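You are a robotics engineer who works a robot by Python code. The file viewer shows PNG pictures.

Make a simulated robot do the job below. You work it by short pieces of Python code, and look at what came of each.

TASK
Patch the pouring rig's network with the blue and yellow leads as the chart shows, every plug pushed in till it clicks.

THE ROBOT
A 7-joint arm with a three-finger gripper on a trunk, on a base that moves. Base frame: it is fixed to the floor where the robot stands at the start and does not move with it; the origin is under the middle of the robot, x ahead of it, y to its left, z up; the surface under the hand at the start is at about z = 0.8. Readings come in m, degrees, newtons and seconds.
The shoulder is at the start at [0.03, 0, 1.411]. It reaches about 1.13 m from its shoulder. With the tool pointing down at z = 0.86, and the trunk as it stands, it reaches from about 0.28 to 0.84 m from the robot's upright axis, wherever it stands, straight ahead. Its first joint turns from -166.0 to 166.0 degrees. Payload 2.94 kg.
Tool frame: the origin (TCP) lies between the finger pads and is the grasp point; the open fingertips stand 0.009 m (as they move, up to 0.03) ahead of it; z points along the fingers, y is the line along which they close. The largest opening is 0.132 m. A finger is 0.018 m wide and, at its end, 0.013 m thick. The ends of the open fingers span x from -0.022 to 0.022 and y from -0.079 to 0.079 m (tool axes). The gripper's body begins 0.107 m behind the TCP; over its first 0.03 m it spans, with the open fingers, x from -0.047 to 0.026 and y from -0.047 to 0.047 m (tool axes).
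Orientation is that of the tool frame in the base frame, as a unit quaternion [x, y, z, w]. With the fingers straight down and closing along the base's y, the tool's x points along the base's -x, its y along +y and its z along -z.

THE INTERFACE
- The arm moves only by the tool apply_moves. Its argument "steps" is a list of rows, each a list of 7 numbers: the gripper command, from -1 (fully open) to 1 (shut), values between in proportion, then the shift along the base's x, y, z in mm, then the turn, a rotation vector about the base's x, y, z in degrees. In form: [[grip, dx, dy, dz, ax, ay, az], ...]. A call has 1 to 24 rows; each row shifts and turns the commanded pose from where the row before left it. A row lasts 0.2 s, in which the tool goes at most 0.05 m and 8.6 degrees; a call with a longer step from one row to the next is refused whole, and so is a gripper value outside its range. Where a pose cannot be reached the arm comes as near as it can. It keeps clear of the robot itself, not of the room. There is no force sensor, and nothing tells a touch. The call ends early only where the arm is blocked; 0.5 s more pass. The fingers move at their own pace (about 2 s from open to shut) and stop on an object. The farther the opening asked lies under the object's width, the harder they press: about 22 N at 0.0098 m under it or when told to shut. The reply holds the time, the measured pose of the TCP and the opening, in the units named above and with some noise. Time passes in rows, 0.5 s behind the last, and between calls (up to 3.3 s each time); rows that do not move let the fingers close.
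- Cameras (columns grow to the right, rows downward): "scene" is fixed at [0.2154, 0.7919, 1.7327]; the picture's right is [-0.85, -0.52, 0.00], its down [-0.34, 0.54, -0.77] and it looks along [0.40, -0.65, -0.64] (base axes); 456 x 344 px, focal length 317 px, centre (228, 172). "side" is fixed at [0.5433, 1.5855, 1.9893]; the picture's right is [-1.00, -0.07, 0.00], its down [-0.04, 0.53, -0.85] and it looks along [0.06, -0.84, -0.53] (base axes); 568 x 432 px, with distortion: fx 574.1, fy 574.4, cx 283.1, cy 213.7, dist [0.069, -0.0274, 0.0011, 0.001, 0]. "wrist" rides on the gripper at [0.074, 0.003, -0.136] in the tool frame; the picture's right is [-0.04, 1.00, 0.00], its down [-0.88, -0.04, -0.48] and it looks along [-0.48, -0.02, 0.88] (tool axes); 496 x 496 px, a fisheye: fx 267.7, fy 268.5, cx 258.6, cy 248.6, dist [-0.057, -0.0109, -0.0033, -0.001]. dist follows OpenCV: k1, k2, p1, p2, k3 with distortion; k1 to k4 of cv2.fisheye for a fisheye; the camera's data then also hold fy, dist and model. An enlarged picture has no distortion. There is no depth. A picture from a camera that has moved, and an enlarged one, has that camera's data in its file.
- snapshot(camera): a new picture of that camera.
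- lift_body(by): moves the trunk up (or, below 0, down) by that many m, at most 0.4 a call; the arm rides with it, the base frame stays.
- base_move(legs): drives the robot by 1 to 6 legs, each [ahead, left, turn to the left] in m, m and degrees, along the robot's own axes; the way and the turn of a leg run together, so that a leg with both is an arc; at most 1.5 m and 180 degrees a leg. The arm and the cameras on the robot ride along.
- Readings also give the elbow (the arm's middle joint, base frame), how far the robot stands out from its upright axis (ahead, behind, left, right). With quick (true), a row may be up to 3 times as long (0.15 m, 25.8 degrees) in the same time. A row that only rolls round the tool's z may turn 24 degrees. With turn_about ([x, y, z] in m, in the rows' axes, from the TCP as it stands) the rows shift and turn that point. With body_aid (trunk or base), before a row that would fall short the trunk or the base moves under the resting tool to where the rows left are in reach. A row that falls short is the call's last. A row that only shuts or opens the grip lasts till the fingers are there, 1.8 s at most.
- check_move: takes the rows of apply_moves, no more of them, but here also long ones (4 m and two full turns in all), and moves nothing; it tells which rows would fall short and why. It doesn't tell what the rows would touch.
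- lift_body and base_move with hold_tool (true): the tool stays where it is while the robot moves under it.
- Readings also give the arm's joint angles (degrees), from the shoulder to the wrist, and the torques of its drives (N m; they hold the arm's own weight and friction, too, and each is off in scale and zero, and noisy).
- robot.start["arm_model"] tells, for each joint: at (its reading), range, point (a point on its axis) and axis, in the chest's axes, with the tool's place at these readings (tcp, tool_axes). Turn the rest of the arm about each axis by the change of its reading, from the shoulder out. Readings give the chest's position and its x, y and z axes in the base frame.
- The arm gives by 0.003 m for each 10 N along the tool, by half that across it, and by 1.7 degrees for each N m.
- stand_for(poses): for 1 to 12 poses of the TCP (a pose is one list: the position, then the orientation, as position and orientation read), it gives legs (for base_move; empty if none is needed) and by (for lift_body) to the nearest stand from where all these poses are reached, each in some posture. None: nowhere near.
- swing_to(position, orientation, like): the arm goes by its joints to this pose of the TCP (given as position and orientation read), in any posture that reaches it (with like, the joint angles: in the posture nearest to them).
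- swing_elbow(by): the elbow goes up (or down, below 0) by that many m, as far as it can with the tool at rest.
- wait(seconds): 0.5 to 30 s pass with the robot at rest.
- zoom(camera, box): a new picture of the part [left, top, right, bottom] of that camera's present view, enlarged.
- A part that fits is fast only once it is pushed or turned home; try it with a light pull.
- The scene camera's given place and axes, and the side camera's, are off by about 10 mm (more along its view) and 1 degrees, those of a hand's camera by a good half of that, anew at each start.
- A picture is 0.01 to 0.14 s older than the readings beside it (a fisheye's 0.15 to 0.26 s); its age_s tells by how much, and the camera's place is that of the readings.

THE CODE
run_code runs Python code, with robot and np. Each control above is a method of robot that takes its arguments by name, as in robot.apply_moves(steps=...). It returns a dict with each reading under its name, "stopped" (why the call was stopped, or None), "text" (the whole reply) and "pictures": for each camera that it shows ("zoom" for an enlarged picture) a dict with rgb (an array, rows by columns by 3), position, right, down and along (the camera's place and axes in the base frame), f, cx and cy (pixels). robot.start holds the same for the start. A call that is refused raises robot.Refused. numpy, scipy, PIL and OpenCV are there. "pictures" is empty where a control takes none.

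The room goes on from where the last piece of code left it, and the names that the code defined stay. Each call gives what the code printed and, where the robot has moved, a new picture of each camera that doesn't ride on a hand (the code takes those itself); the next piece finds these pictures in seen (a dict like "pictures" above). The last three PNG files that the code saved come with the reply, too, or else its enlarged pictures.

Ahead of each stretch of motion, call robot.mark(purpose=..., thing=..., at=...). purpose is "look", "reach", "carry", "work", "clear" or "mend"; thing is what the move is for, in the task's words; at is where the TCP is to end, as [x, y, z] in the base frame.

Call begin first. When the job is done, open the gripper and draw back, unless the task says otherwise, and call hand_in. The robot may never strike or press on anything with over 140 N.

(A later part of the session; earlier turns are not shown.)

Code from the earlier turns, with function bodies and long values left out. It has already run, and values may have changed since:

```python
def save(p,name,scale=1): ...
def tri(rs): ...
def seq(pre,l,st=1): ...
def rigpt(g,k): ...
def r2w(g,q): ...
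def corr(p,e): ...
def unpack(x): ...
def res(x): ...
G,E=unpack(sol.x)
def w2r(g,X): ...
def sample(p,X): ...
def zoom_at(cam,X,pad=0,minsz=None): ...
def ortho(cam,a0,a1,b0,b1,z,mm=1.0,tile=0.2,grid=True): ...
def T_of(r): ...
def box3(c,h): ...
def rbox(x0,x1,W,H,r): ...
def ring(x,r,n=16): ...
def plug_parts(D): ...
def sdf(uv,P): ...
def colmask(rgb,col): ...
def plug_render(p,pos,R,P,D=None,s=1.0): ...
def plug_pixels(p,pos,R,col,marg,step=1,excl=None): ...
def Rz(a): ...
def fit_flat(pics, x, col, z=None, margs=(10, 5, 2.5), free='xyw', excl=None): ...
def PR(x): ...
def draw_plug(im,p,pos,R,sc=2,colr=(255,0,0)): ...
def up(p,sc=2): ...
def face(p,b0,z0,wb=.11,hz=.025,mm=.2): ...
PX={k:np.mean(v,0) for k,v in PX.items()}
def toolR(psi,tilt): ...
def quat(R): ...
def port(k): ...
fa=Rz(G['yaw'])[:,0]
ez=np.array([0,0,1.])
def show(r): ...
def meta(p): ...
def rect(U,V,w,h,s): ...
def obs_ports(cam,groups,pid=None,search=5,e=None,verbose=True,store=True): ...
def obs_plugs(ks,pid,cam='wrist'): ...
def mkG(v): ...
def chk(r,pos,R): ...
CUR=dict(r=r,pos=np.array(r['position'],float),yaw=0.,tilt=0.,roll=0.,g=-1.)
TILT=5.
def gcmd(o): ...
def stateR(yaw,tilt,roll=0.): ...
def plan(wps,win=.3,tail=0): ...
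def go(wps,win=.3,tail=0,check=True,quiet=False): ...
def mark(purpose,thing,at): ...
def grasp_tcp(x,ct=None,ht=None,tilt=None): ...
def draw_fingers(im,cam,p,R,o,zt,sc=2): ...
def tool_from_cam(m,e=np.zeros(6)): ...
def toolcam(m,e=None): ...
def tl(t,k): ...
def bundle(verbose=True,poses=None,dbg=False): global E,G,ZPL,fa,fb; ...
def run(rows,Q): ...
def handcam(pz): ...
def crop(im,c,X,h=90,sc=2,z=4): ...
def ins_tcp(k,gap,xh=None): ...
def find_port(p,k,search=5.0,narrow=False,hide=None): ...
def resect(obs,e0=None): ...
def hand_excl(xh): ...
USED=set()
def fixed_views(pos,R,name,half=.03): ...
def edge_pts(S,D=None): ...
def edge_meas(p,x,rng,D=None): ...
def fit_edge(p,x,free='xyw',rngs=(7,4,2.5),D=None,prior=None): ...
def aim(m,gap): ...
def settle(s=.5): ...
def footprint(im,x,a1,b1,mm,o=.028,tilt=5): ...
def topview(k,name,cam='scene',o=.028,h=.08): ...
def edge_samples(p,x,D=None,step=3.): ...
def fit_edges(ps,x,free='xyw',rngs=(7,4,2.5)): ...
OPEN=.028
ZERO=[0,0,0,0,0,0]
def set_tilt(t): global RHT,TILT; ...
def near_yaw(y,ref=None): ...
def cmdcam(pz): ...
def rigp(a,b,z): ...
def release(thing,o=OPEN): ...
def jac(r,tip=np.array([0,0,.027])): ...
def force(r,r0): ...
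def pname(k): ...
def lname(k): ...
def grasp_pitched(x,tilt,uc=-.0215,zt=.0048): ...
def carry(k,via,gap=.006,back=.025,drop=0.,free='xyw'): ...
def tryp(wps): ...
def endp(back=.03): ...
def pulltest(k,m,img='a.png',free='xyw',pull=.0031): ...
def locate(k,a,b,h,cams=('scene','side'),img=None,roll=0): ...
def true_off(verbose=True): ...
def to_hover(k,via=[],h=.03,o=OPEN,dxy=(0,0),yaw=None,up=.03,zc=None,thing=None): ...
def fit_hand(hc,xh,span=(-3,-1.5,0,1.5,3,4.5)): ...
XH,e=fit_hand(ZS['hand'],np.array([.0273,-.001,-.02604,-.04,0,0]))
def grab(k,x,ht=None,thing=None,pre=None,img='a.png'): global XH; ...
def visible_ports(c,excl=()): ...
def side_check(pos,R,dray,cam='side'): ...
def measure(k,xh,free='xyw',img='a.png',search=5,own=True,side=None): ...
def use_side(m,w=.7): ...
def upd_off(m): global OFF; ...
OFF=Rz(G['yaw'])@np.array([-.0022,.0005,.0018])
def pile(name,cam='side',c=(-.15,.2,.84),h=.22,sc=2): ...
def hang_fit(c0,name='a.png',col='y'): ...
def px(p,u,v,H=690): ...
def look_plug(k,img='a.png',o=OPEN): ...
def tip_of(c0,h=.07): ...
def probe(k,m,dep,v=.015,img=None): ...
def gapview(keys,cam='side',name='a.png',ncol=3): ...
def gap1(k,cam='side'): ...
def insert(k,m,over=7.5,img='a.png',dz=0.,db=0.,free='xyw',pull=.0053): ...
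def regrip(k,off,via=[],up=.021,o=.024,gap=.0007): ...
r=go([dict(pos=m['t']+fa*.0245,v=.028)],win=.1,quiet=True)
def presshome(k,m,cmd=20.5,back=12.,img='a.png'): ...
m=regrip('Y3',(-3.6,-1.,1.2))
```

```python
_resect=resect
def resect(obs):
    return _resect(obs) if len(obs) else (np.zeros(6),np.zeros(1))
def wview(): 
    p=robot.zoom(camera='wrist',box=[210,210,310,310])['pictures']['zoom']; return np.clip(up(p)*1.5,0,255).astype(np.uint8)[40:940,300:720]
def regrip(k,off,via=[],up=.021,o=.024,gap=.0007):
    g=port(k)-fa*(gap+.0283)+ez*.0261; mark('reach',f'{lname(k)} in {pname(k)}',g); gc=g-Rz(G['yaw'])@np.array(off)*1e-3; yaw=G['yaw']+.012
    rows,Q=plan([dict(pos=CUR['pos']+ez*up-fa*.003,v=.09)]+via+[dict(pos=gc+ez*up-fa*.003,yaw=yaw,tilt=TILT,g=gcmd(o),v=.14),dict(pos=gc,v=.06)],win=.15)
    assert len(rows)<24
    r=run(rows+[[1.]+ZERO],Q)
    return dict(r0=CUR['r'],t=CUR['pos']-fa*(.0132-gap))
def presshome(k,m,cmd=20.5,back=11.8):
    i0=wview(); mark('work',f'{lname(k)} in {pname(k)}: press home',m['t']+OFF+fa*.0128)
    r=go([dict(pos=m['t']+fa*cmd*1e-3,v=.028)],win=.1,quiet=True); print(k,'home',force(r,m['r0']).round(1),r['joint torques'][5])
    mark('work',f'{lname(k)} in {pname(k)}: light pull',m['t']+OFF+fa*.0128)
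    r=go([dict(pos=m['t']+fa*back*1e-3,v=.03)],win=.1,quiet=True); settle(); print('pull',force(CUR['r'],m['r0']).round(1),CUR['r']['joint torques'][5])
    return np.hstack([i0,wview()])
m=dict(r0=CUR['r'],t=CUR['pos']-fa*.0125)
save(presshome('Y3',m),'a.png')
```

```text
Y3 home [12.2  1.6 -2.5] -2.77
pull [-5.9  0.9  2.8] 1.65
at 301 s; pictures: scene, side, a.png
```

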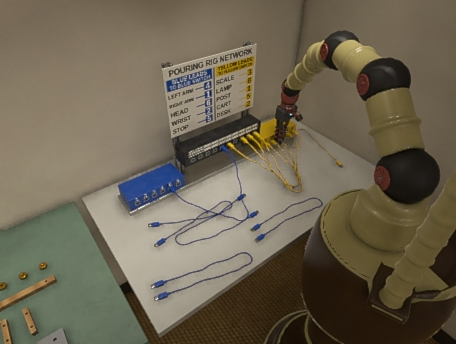

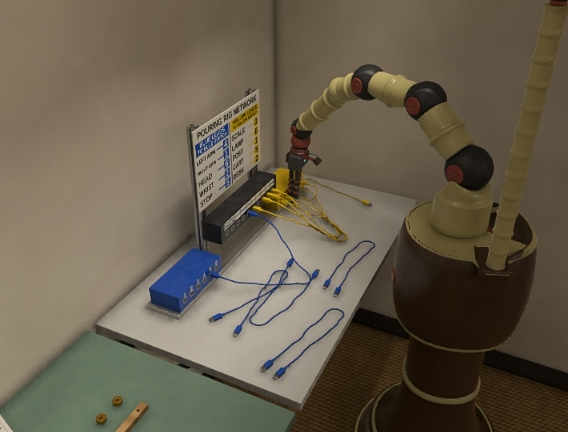

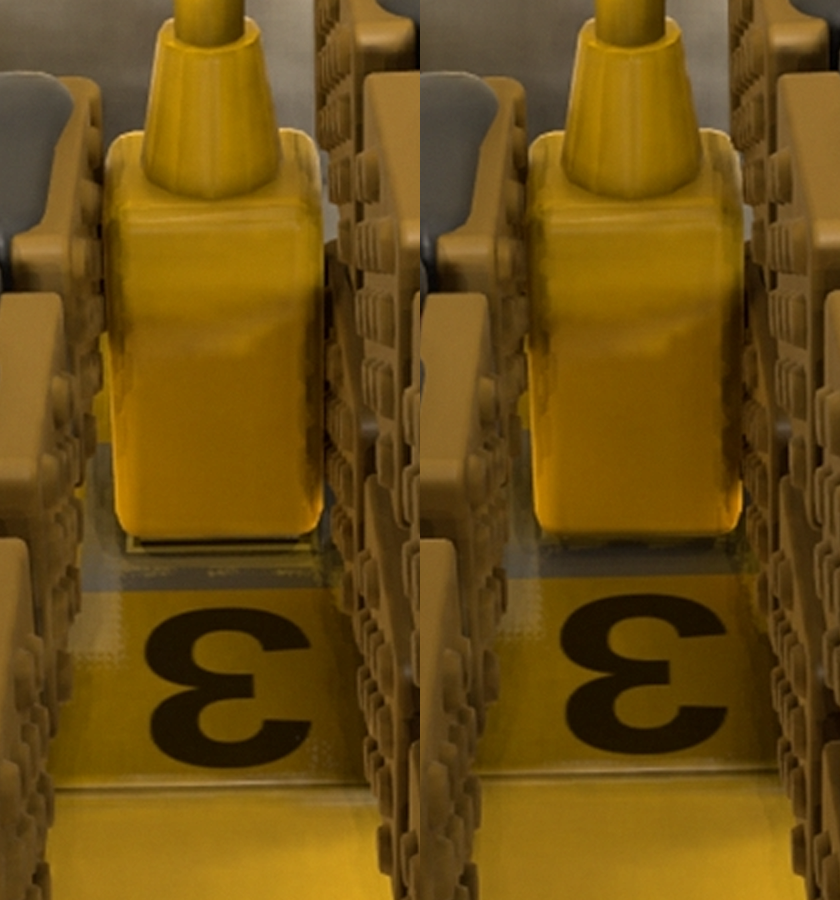

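```python
release('yellow lead',.024)
m=regrip('Y6',(-3.2,-1.2,1.0))
if .014<CUR['r']['opening']<.0165: save(presshome('Y6',m,22.3,12.6),'a.png')
gapview(['Y1','Y2','Y3'],'scene','b.png')
for k in ['Y1','Y2','Y3']:
    for cam in('side','scene'):
        try: print(k,cam,gap1(k,cam))
        except Exception as e: print(k,e)
```

```text
released 0.0239 302.5 [-0.48, -34.1, -34.29, -13.25, 0.24, 0.11, -0.1]
[9 rows] t=305.4 rig=[-0.0296 -0.42    0.8748] meas-cmd=[-3.7 -0.8  1.3] open=0.0151 tq=[-0.48, -37.25, -35.6, -14.07, 0.11, 0.27, -0.06] stop=None
Y6 home [21.9 -1.7 -5.7] -5.17
pull [-2.5  0.4 -0.6] 0.94
Y1 side (np.float64(1.18), np.float64(0.36), np.float64(-0.83))
Y1 scene (np.float64(1.49), np.float64(0.33), np.float64(-1.16))
Y2 side (np.float64(0.58), np.float64(-0.08), np.float64(-0.66))
Y2 scene (np.float64(1.27), np.float64(0.04), np.float64(-1.23))
Y3 side (np.float64(0.48), np.float64(-0.41), np.float64(-0.89))
Y3 scene (np.float64(1.09), np.float64(-0.1), np.float64(-1.19))
at 308 s; pictures: scene, side, a.png, b.png
```

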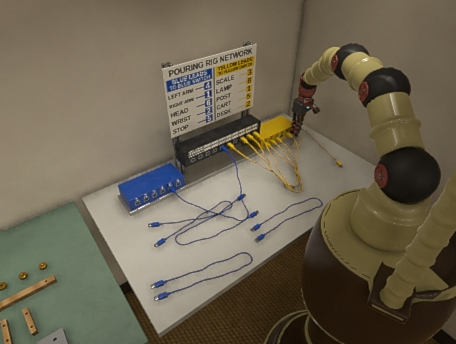

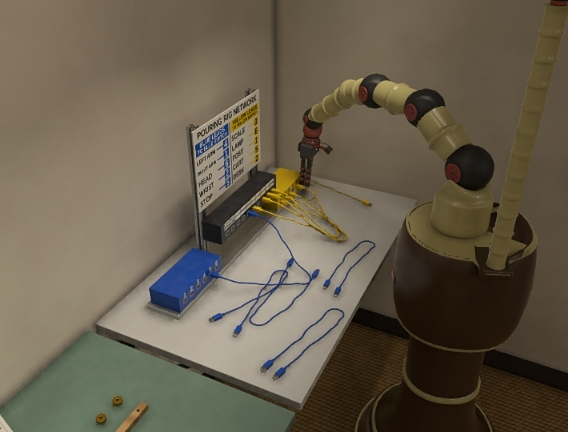

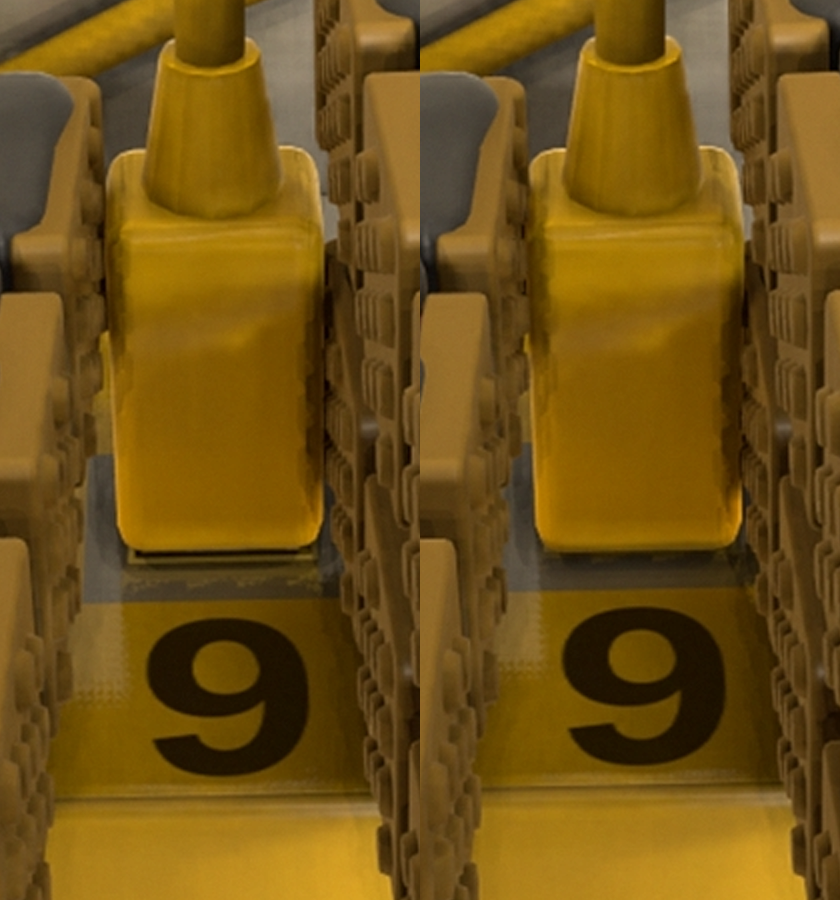

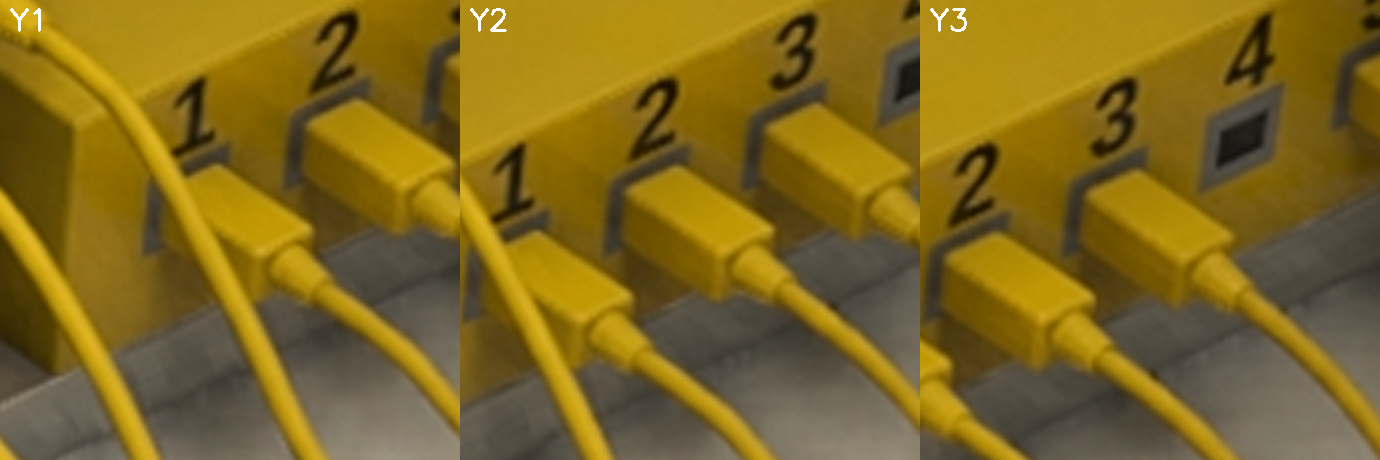

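```python
release('yellow lead',.024)
yw=near_yaw(PX['10b'][3])-2*np.pi; print(np.degrees(yw-G['yaw']))
to_hover('10b',via=[dict(pos=rigp(-.14,-.43,.93),yaw=G['yaw']-np.radians(80),g=gcmd(OPEN))],zc=.90,yaw=yw)
x1=look_plug('10b')
```

```text
released 0.0239 308.6 [-0.73, -36.04, -36.09, -15.18, 0.09, 0.16, -0.01]
-199.86206289862426
[30 rows] t=315.4 rig=[-0.2694 -0.4552  0.8604] meas-cmd(a,b,z)=[-2.5 -1.8  1.9] rot=[-0.15  0.13  0.42] open=0.028 j=[67.7, 41.4, 38.1, 63.9, -3.7, 40.8, 156.4] tq=[-1.17, -30.42, -31.98, -11.12, -0.1, 0.61, -0.03]
10b shift in plug axes [ 0.24 -1.35  0.  ] dyaw -1.06 e 0.69 mono dz -1.73
at 316 s; pictures: scene, side, a.png
```

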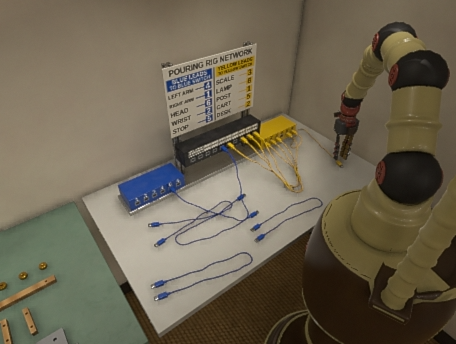

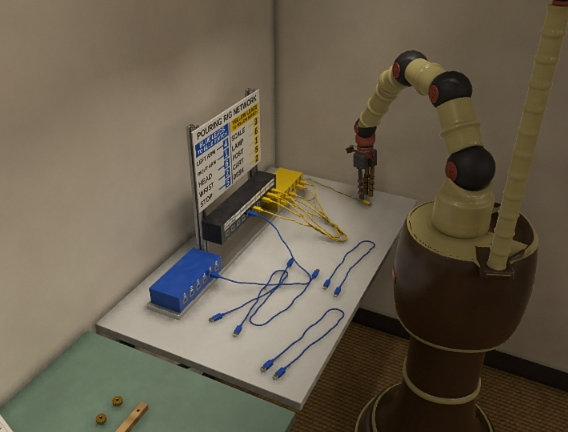

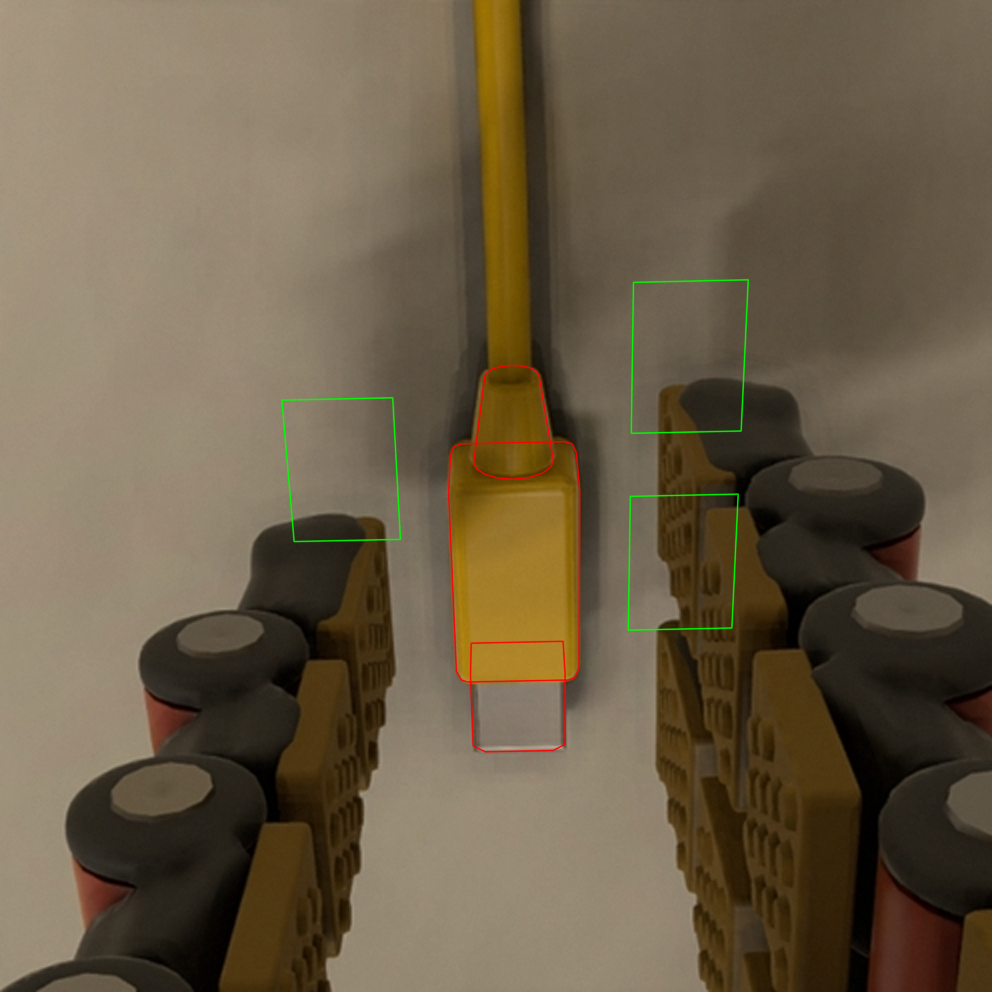

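```python
ok=grab('10b',x1,img='c.png'); print(ok,XH,CUR['r']['opening'])
if .0138<CUR['r']['opening']<.0163:
    q=w2r(G,CUR['pos']); Y=G['yaw']; t,_=ins_tcp('P7',.006); mark('carry','yellow lead to LAMP',t)
    go([dict(pos=rigp(q[0],q[1],q[2]+.03),v=.1),dict(pos=rigp(-.39,-.43,.97),yaw=Y-np.radians(175),v=.2),dict(pos=rigp(-.40,-.28,1.10),yaw=Y-np.radians(130),v=.18)])
    pile('a.png','side',c=(-.17,-.36,.9),h=.2); pile('b.png','scene',c=(-.17,-.36,.9),h=.2)
```

```text
[5 rows] t=317.7 rig=[-0.2705 -0.4554  0.8312] meas-cmd=[-3.7 -2.8  2.7] open=0.0152 tq=[-0.05, -29.37, -30.43, -10.44, 0.24, 0.66, -0.09] stop=None
start [ 27.29  -0.3  -26.04] fit [ 27.73  -0.31 -26.04] -0.48 0.84 | mono [ 27.87  -0.3  -26.23] 0.85 | +pitch [ 27.77  -0.3  -26.11] 0.4
True [ 0.0278 -0.0003 -0.0261 -0.0083  0.      0.    ] 0.0152
[13 rows] t=320.8 rig=[-0.402  -0.2811  1.0993] meas-cmd(a,b,z)=[-2.  -1.1 -0.7] rot=[ 0.06 -0.13  0.18] open=0.0152 j=[62.7, -8.4, 40.5, 107.9, -7.6, 39.9, 94.7] tq=[-0.72, -15.82, -27.54, -12.69, -0.02, 0.38, 0.05]
at 322 s; pictures: scene, side, c.png, a.png, b.png
```

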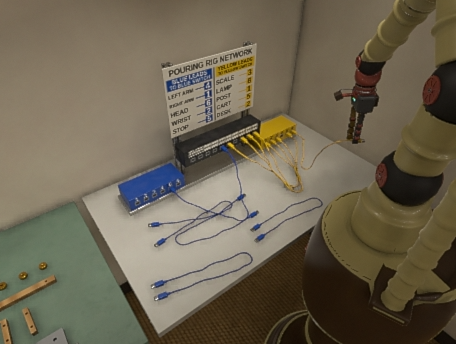

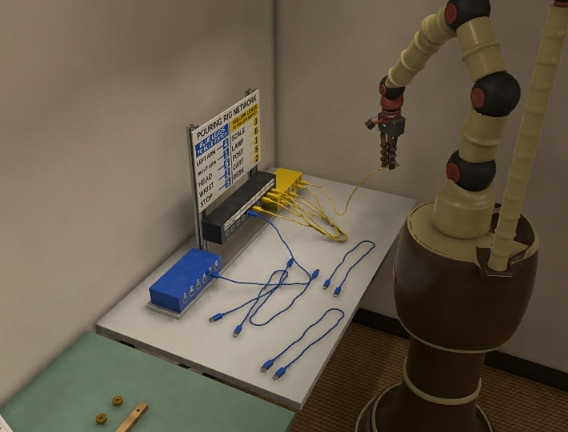

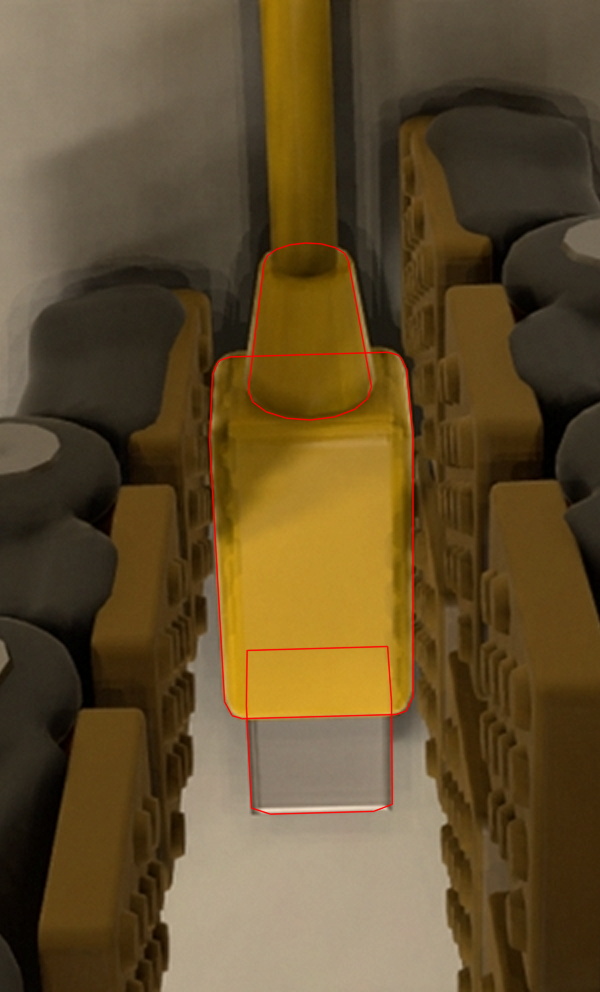

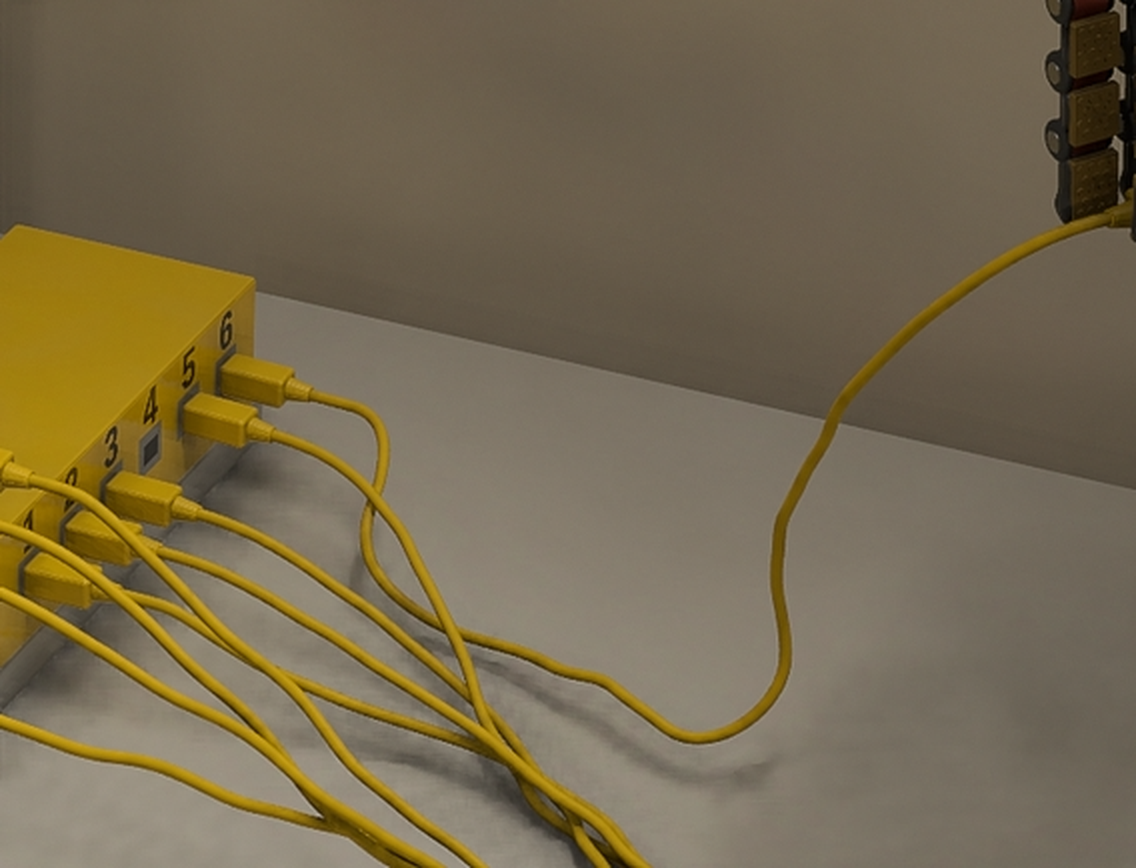

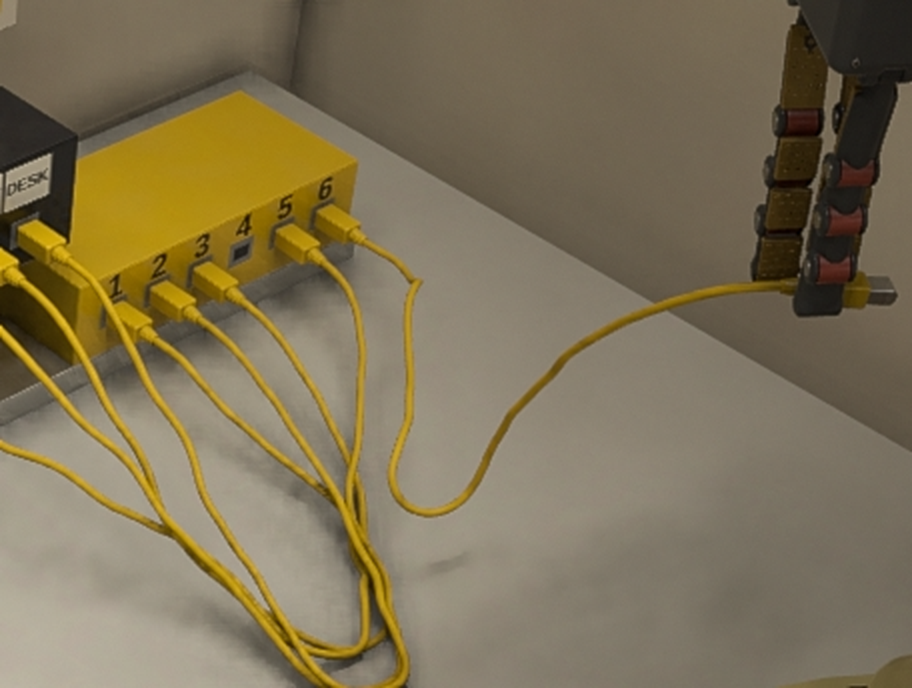

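```python
Y=G['yaw']
m=carry('P7',[dict(pos=rigp(-.28,-.13,1.08),yaw=Y-np.radians(60),v=.2),dict(pos=rigp(-.13,-.058,1.0),yaw='end',v=.2)],back=.018,drop=.008)
save(ortho('scene',-.5,.1,-.6,.6,0.805),'c.png')
```

```text
[22 rows] t=326.5 rig=[-0.046  -0.055   0.9619] meas-cmd(a,b,z)=[-3.  -1.6 -0. ] rot=[-0.01 -0.02  0.19] open=0.0152 j=[27.9, 30.2, 35.1, 73.9, 1.0, 35.6, -7.5] tq=[-0.51, -28.85, -33.19, -13.16, 0.11, 0.09, -0.02]
P7: ports ['P1', 'P2', 'P3', 'P4', 'B6', 'Y4'] res 1.8 own [-0.22 -0.16] q0.78 | in hand [ 27.72  -0.7  -26.14] [-1.7  0.   0. ] e0.55
  nose-port(a,b,z) [-6.47 -1.77 -1.68] ypr [-1.03  0.09 -0.09] true-cmd [-3.9 -1.8  0.9]
  side view: along the ray 0.4 mm (contrast 1.30) -> [ 0.26 -0.   -0.31]
at 327 s; pictures: scene, side, b.png, a.png, c.png
```

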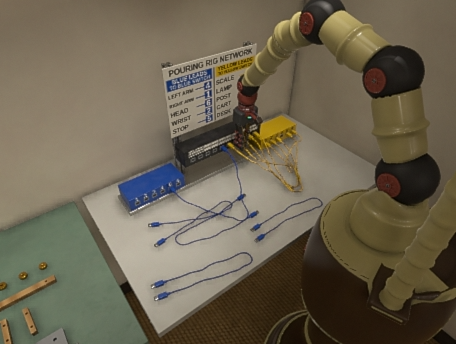

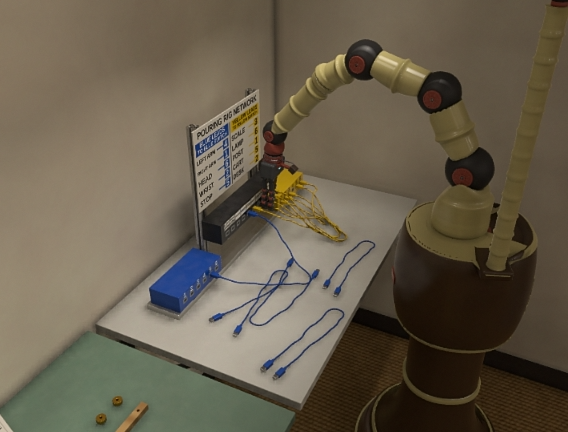

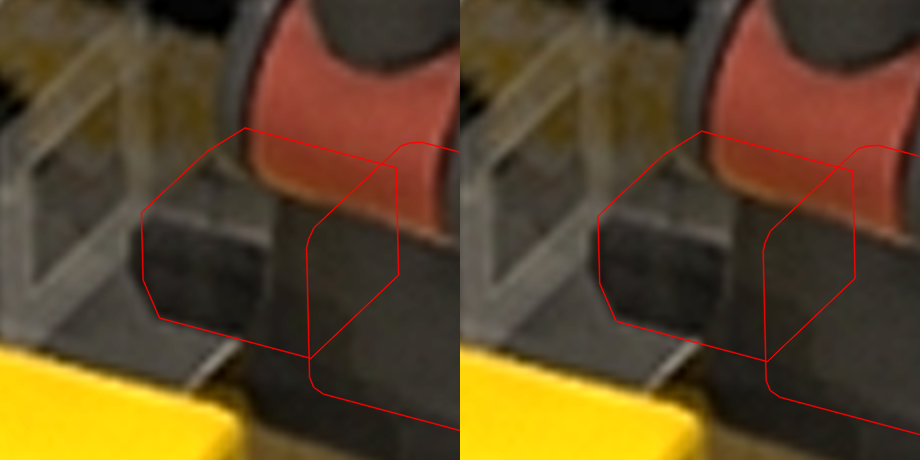

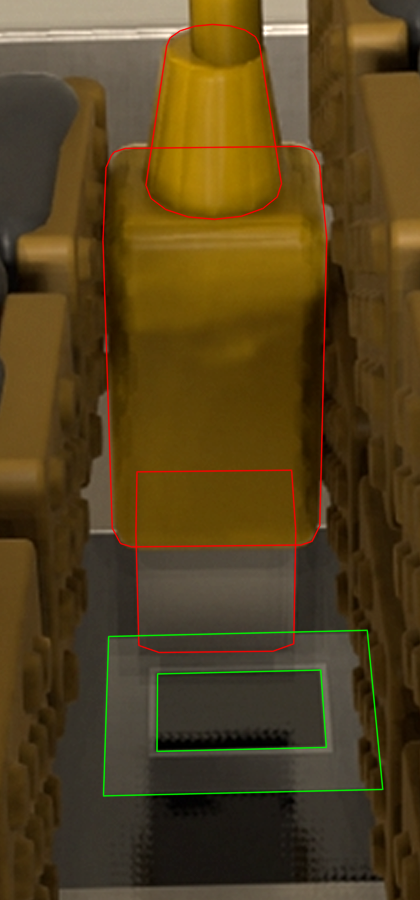

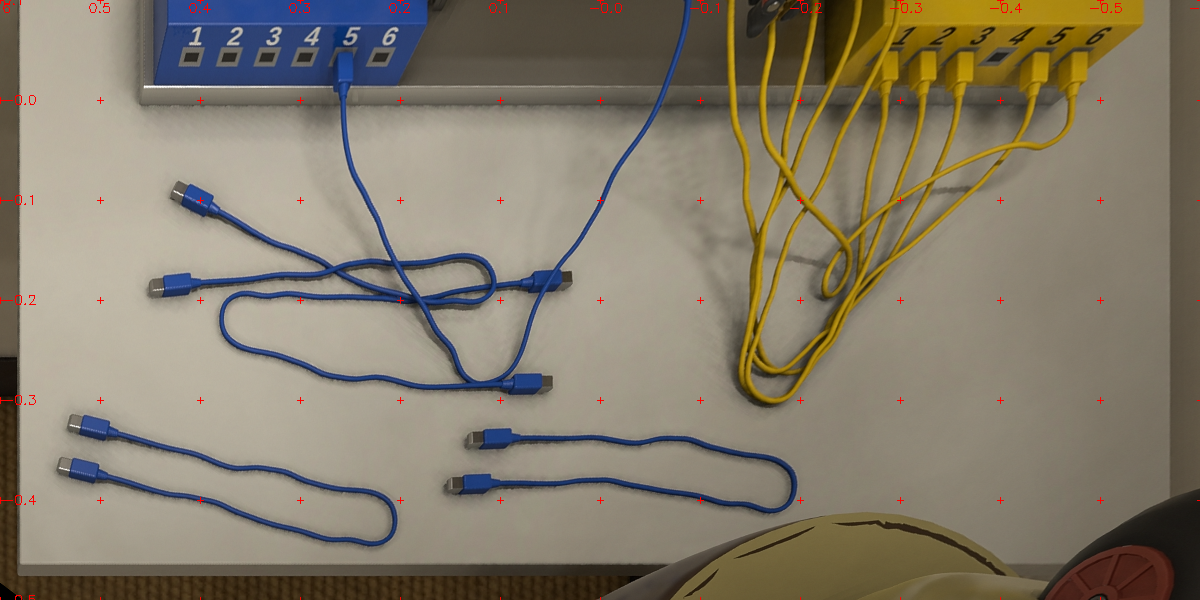

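```python
def plugin(k,m,w=.7,over=8.3,pull=.0012,**kw):
    use_side(m,w); q=insert(k,m,over=over,pull=pull,**kw); upd_off(m)
    if 'ok' not in q: USED.add(k)
    return q
q=plugin('P7',m)
```

```text
entering [3.7 0.7 1.3]
home [18.9 -0.2 -1.4] -5.45
cmd 11.6 F [-0.9  1.4  3.8] [-3.4  1.   4.8] j6 0.26 0.94 nose [13.54  0.83 -1.22] ypr [ 1.    0.29 -0.11] inhand 28.13 open 0.0152
at 330 s; pictures: scene, side, a.png
```

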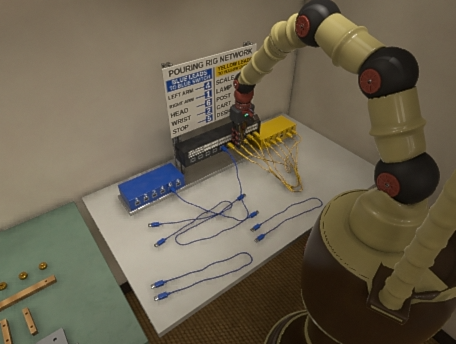

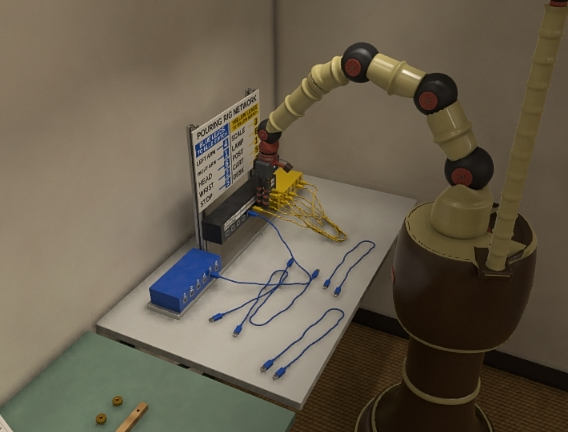

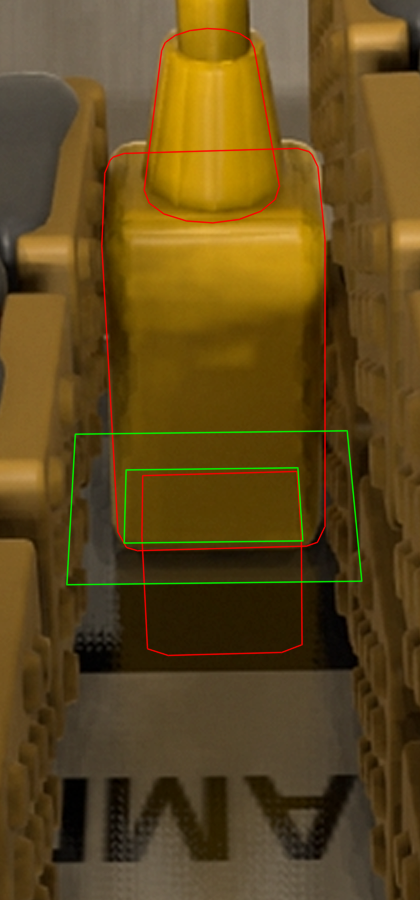

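```python
release('yellow lead',.024)
m=regrip('P9',(-3.7,-1.,1.0),up=.023); ims=[]
if .014<CUR['r']['opening']<.0165:
    ims.append(presshome('P9',m,21.5,12.3))
    release('yellow lead',.024)
    m=regrip('P10',(-3.5,-.9,1.0))
    if .014<CUR['r']['opening']<.0165: ims.append(presshome('P10',m,21.5,12.3))
    save(np.hstack(ims),'a.png')
gapview(['P5','P6','P7','P8','P9','B5'],'side','b.png')
for k in ['B5','P5','P6','P7','P8','P9','Y5','Y6']:
    o=[]
    for cam in('side','scene'):
        try: o.append(tuple(map(float,gap1(k,cam))))
        except Exception as e: o.append(None)
    print(k,o)
```

```text
released 0.0241 331.4 [-0.77, -30.01, -32.7, -13.57, 0.17, -0.01, 0.03]
[8 rows] t=334.0 rig=[-0.0277 -0.1251  0.9634] meas-cmd=[-2.4  0.  -0. ] open=0.0149 tq=[-0.44, -31.02, -34.28, -13.25, 0.02, -0.01, -0.03] stop=None
P9 home [16.9 -0.9 -4.3] -4.81
pull [-2.6 -1.3  2.5] 0.58
released 0.024 337.1 [-0.49, -31.25, -33.22, -12.82, -0.02, -0.09, 0.01]
[6 rows] t=339.4 rig=[-0.0289 -0.163   0.963 ] meas-cmd=[-3.4 -1.8 -0.4] open=0.0154 tq=[0.03, -31.12, -34.06, -13.33, 0.13, 0.06, -0.04] stop=None
P10 home [16.6 -0.5 -2.9] -4.58
pull [-5.1 -1.5  3. ] 1.28
B5 [(1.49, 0.15, -1.34), (1.37, -0.26, -1.63)]
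P5 [(1.89, 0.33, -1.56), (2.15, 0.58, -1.57)]
P6 [(1.52, 0.16, -1.36), (1.93, 0.57, -1.36)]
P7 [(1.24, 0.32, -0.92), (1.28, 0.38, -0.9)]
P8 [(1.62, 0.36, -1.26), (1.95, 0.2, -1.74)]
P9 [(1.37, 0.17, -1.2), (1.8, 0.23, -1.56)]
Y5 [(1.05, 0.3, -0.75), (1.27, 0.12, -1.15)]
Y6 [(1.04, 0.18, -0.86), (1.36, -0.01, -1.37)]
at 341 s; pictures: scene, side, a.png, b.png
```

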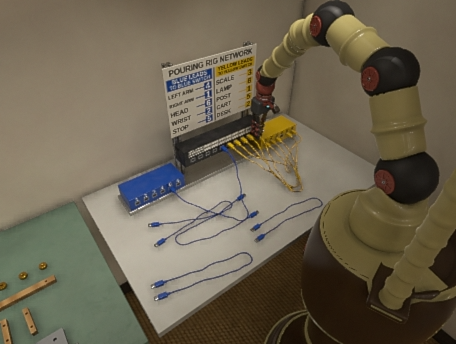

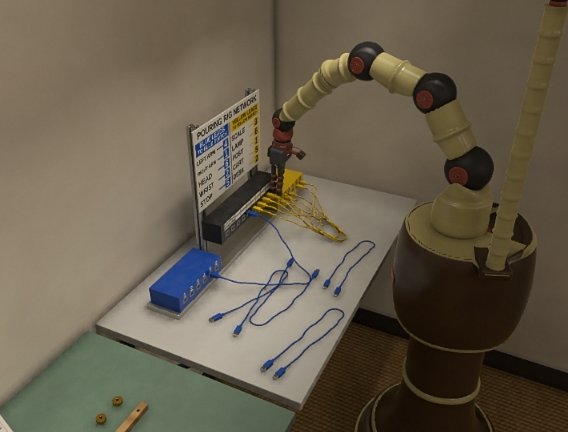

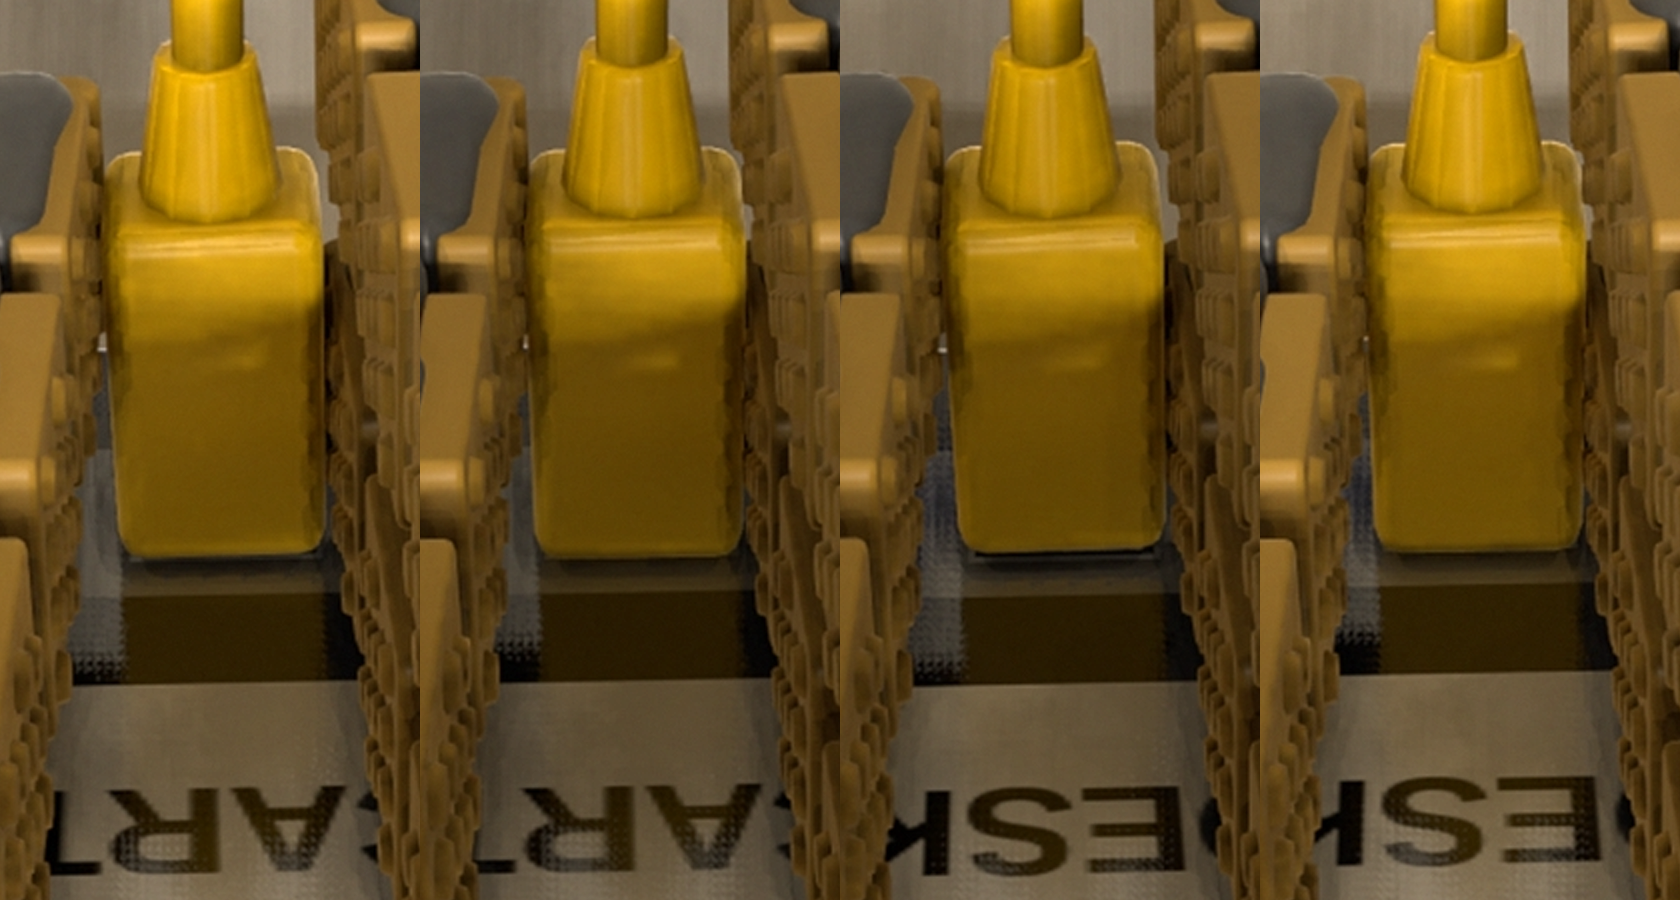

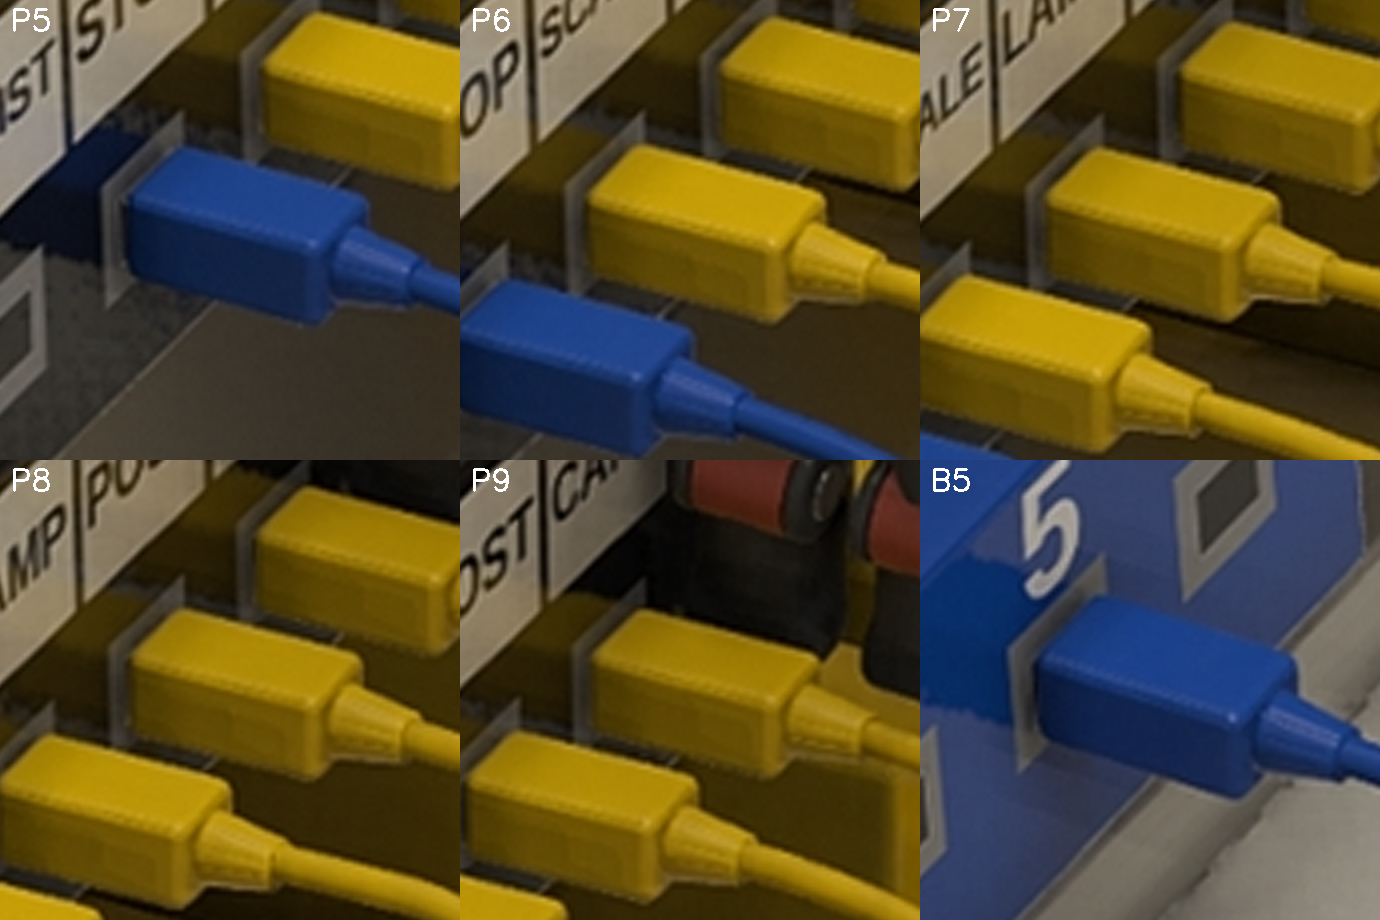

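```python
release('yellow lead',.024)
m=regrip('P6',(-3.7,-.8,.6),up=.024); ims=[]
if .014<CUR['r']['opening']<.0165:
    ims.append(presshome('P6',m,21.5,12.3))
    release('yellow lead',.024)
    m=regrip('P5',(-3.7,-.8,.6))
    if .014<CUR['r']['opening']<.0165: ims.append(presshome('P5',m,21.5,12.3))
    save(np.hstack(ims),'a.png')
save(ortho('scene',-.45,-.0,-.22,.58,0.803,mm=.65),'b.png')
save(ortho('side',-.45,-.0,-.22,.58,0.803,mm=.65),'c.png')
```

```text
released 0.0241 342.4 [-0.25, -31.32, -33.57, -12.75, 0.02, 0.0, -0.05]
[11 rows] t=345.6 rig=[-0.0301 -0.0189  0.9641] meas-cmd=[-4.8 -1.7  0.3] open=0.0153 tq=[0.97, -29.46, -33.92, -13.37, -0.16, -0.1, 0.0] stop=None
P6 home [20.   2.1 -3.3] -5.89
pull [ 1.7 -0.1  0.3] -0.65
released 0.024 348.4 [-0.74, -29.88, -33.52, -13.44, -0.07, 0.05, -0.02]
[6 rows] t=350.4 rig=[-0.0284  0.0185  0.9635] meas-cmd=[-3.1 -0.3 -0.3] open=0.0154 tq=[-1.13, -30.09, -34.01, -13.23, 0.05, 0.04, 0.01] stop=None
P5 home [19.8 -0.8 -3.5] -5.72
pull [-3.  -1.8  2.5] 0.83
at 352 s; pictures: scene, side, a.png, b.png, c.png
```

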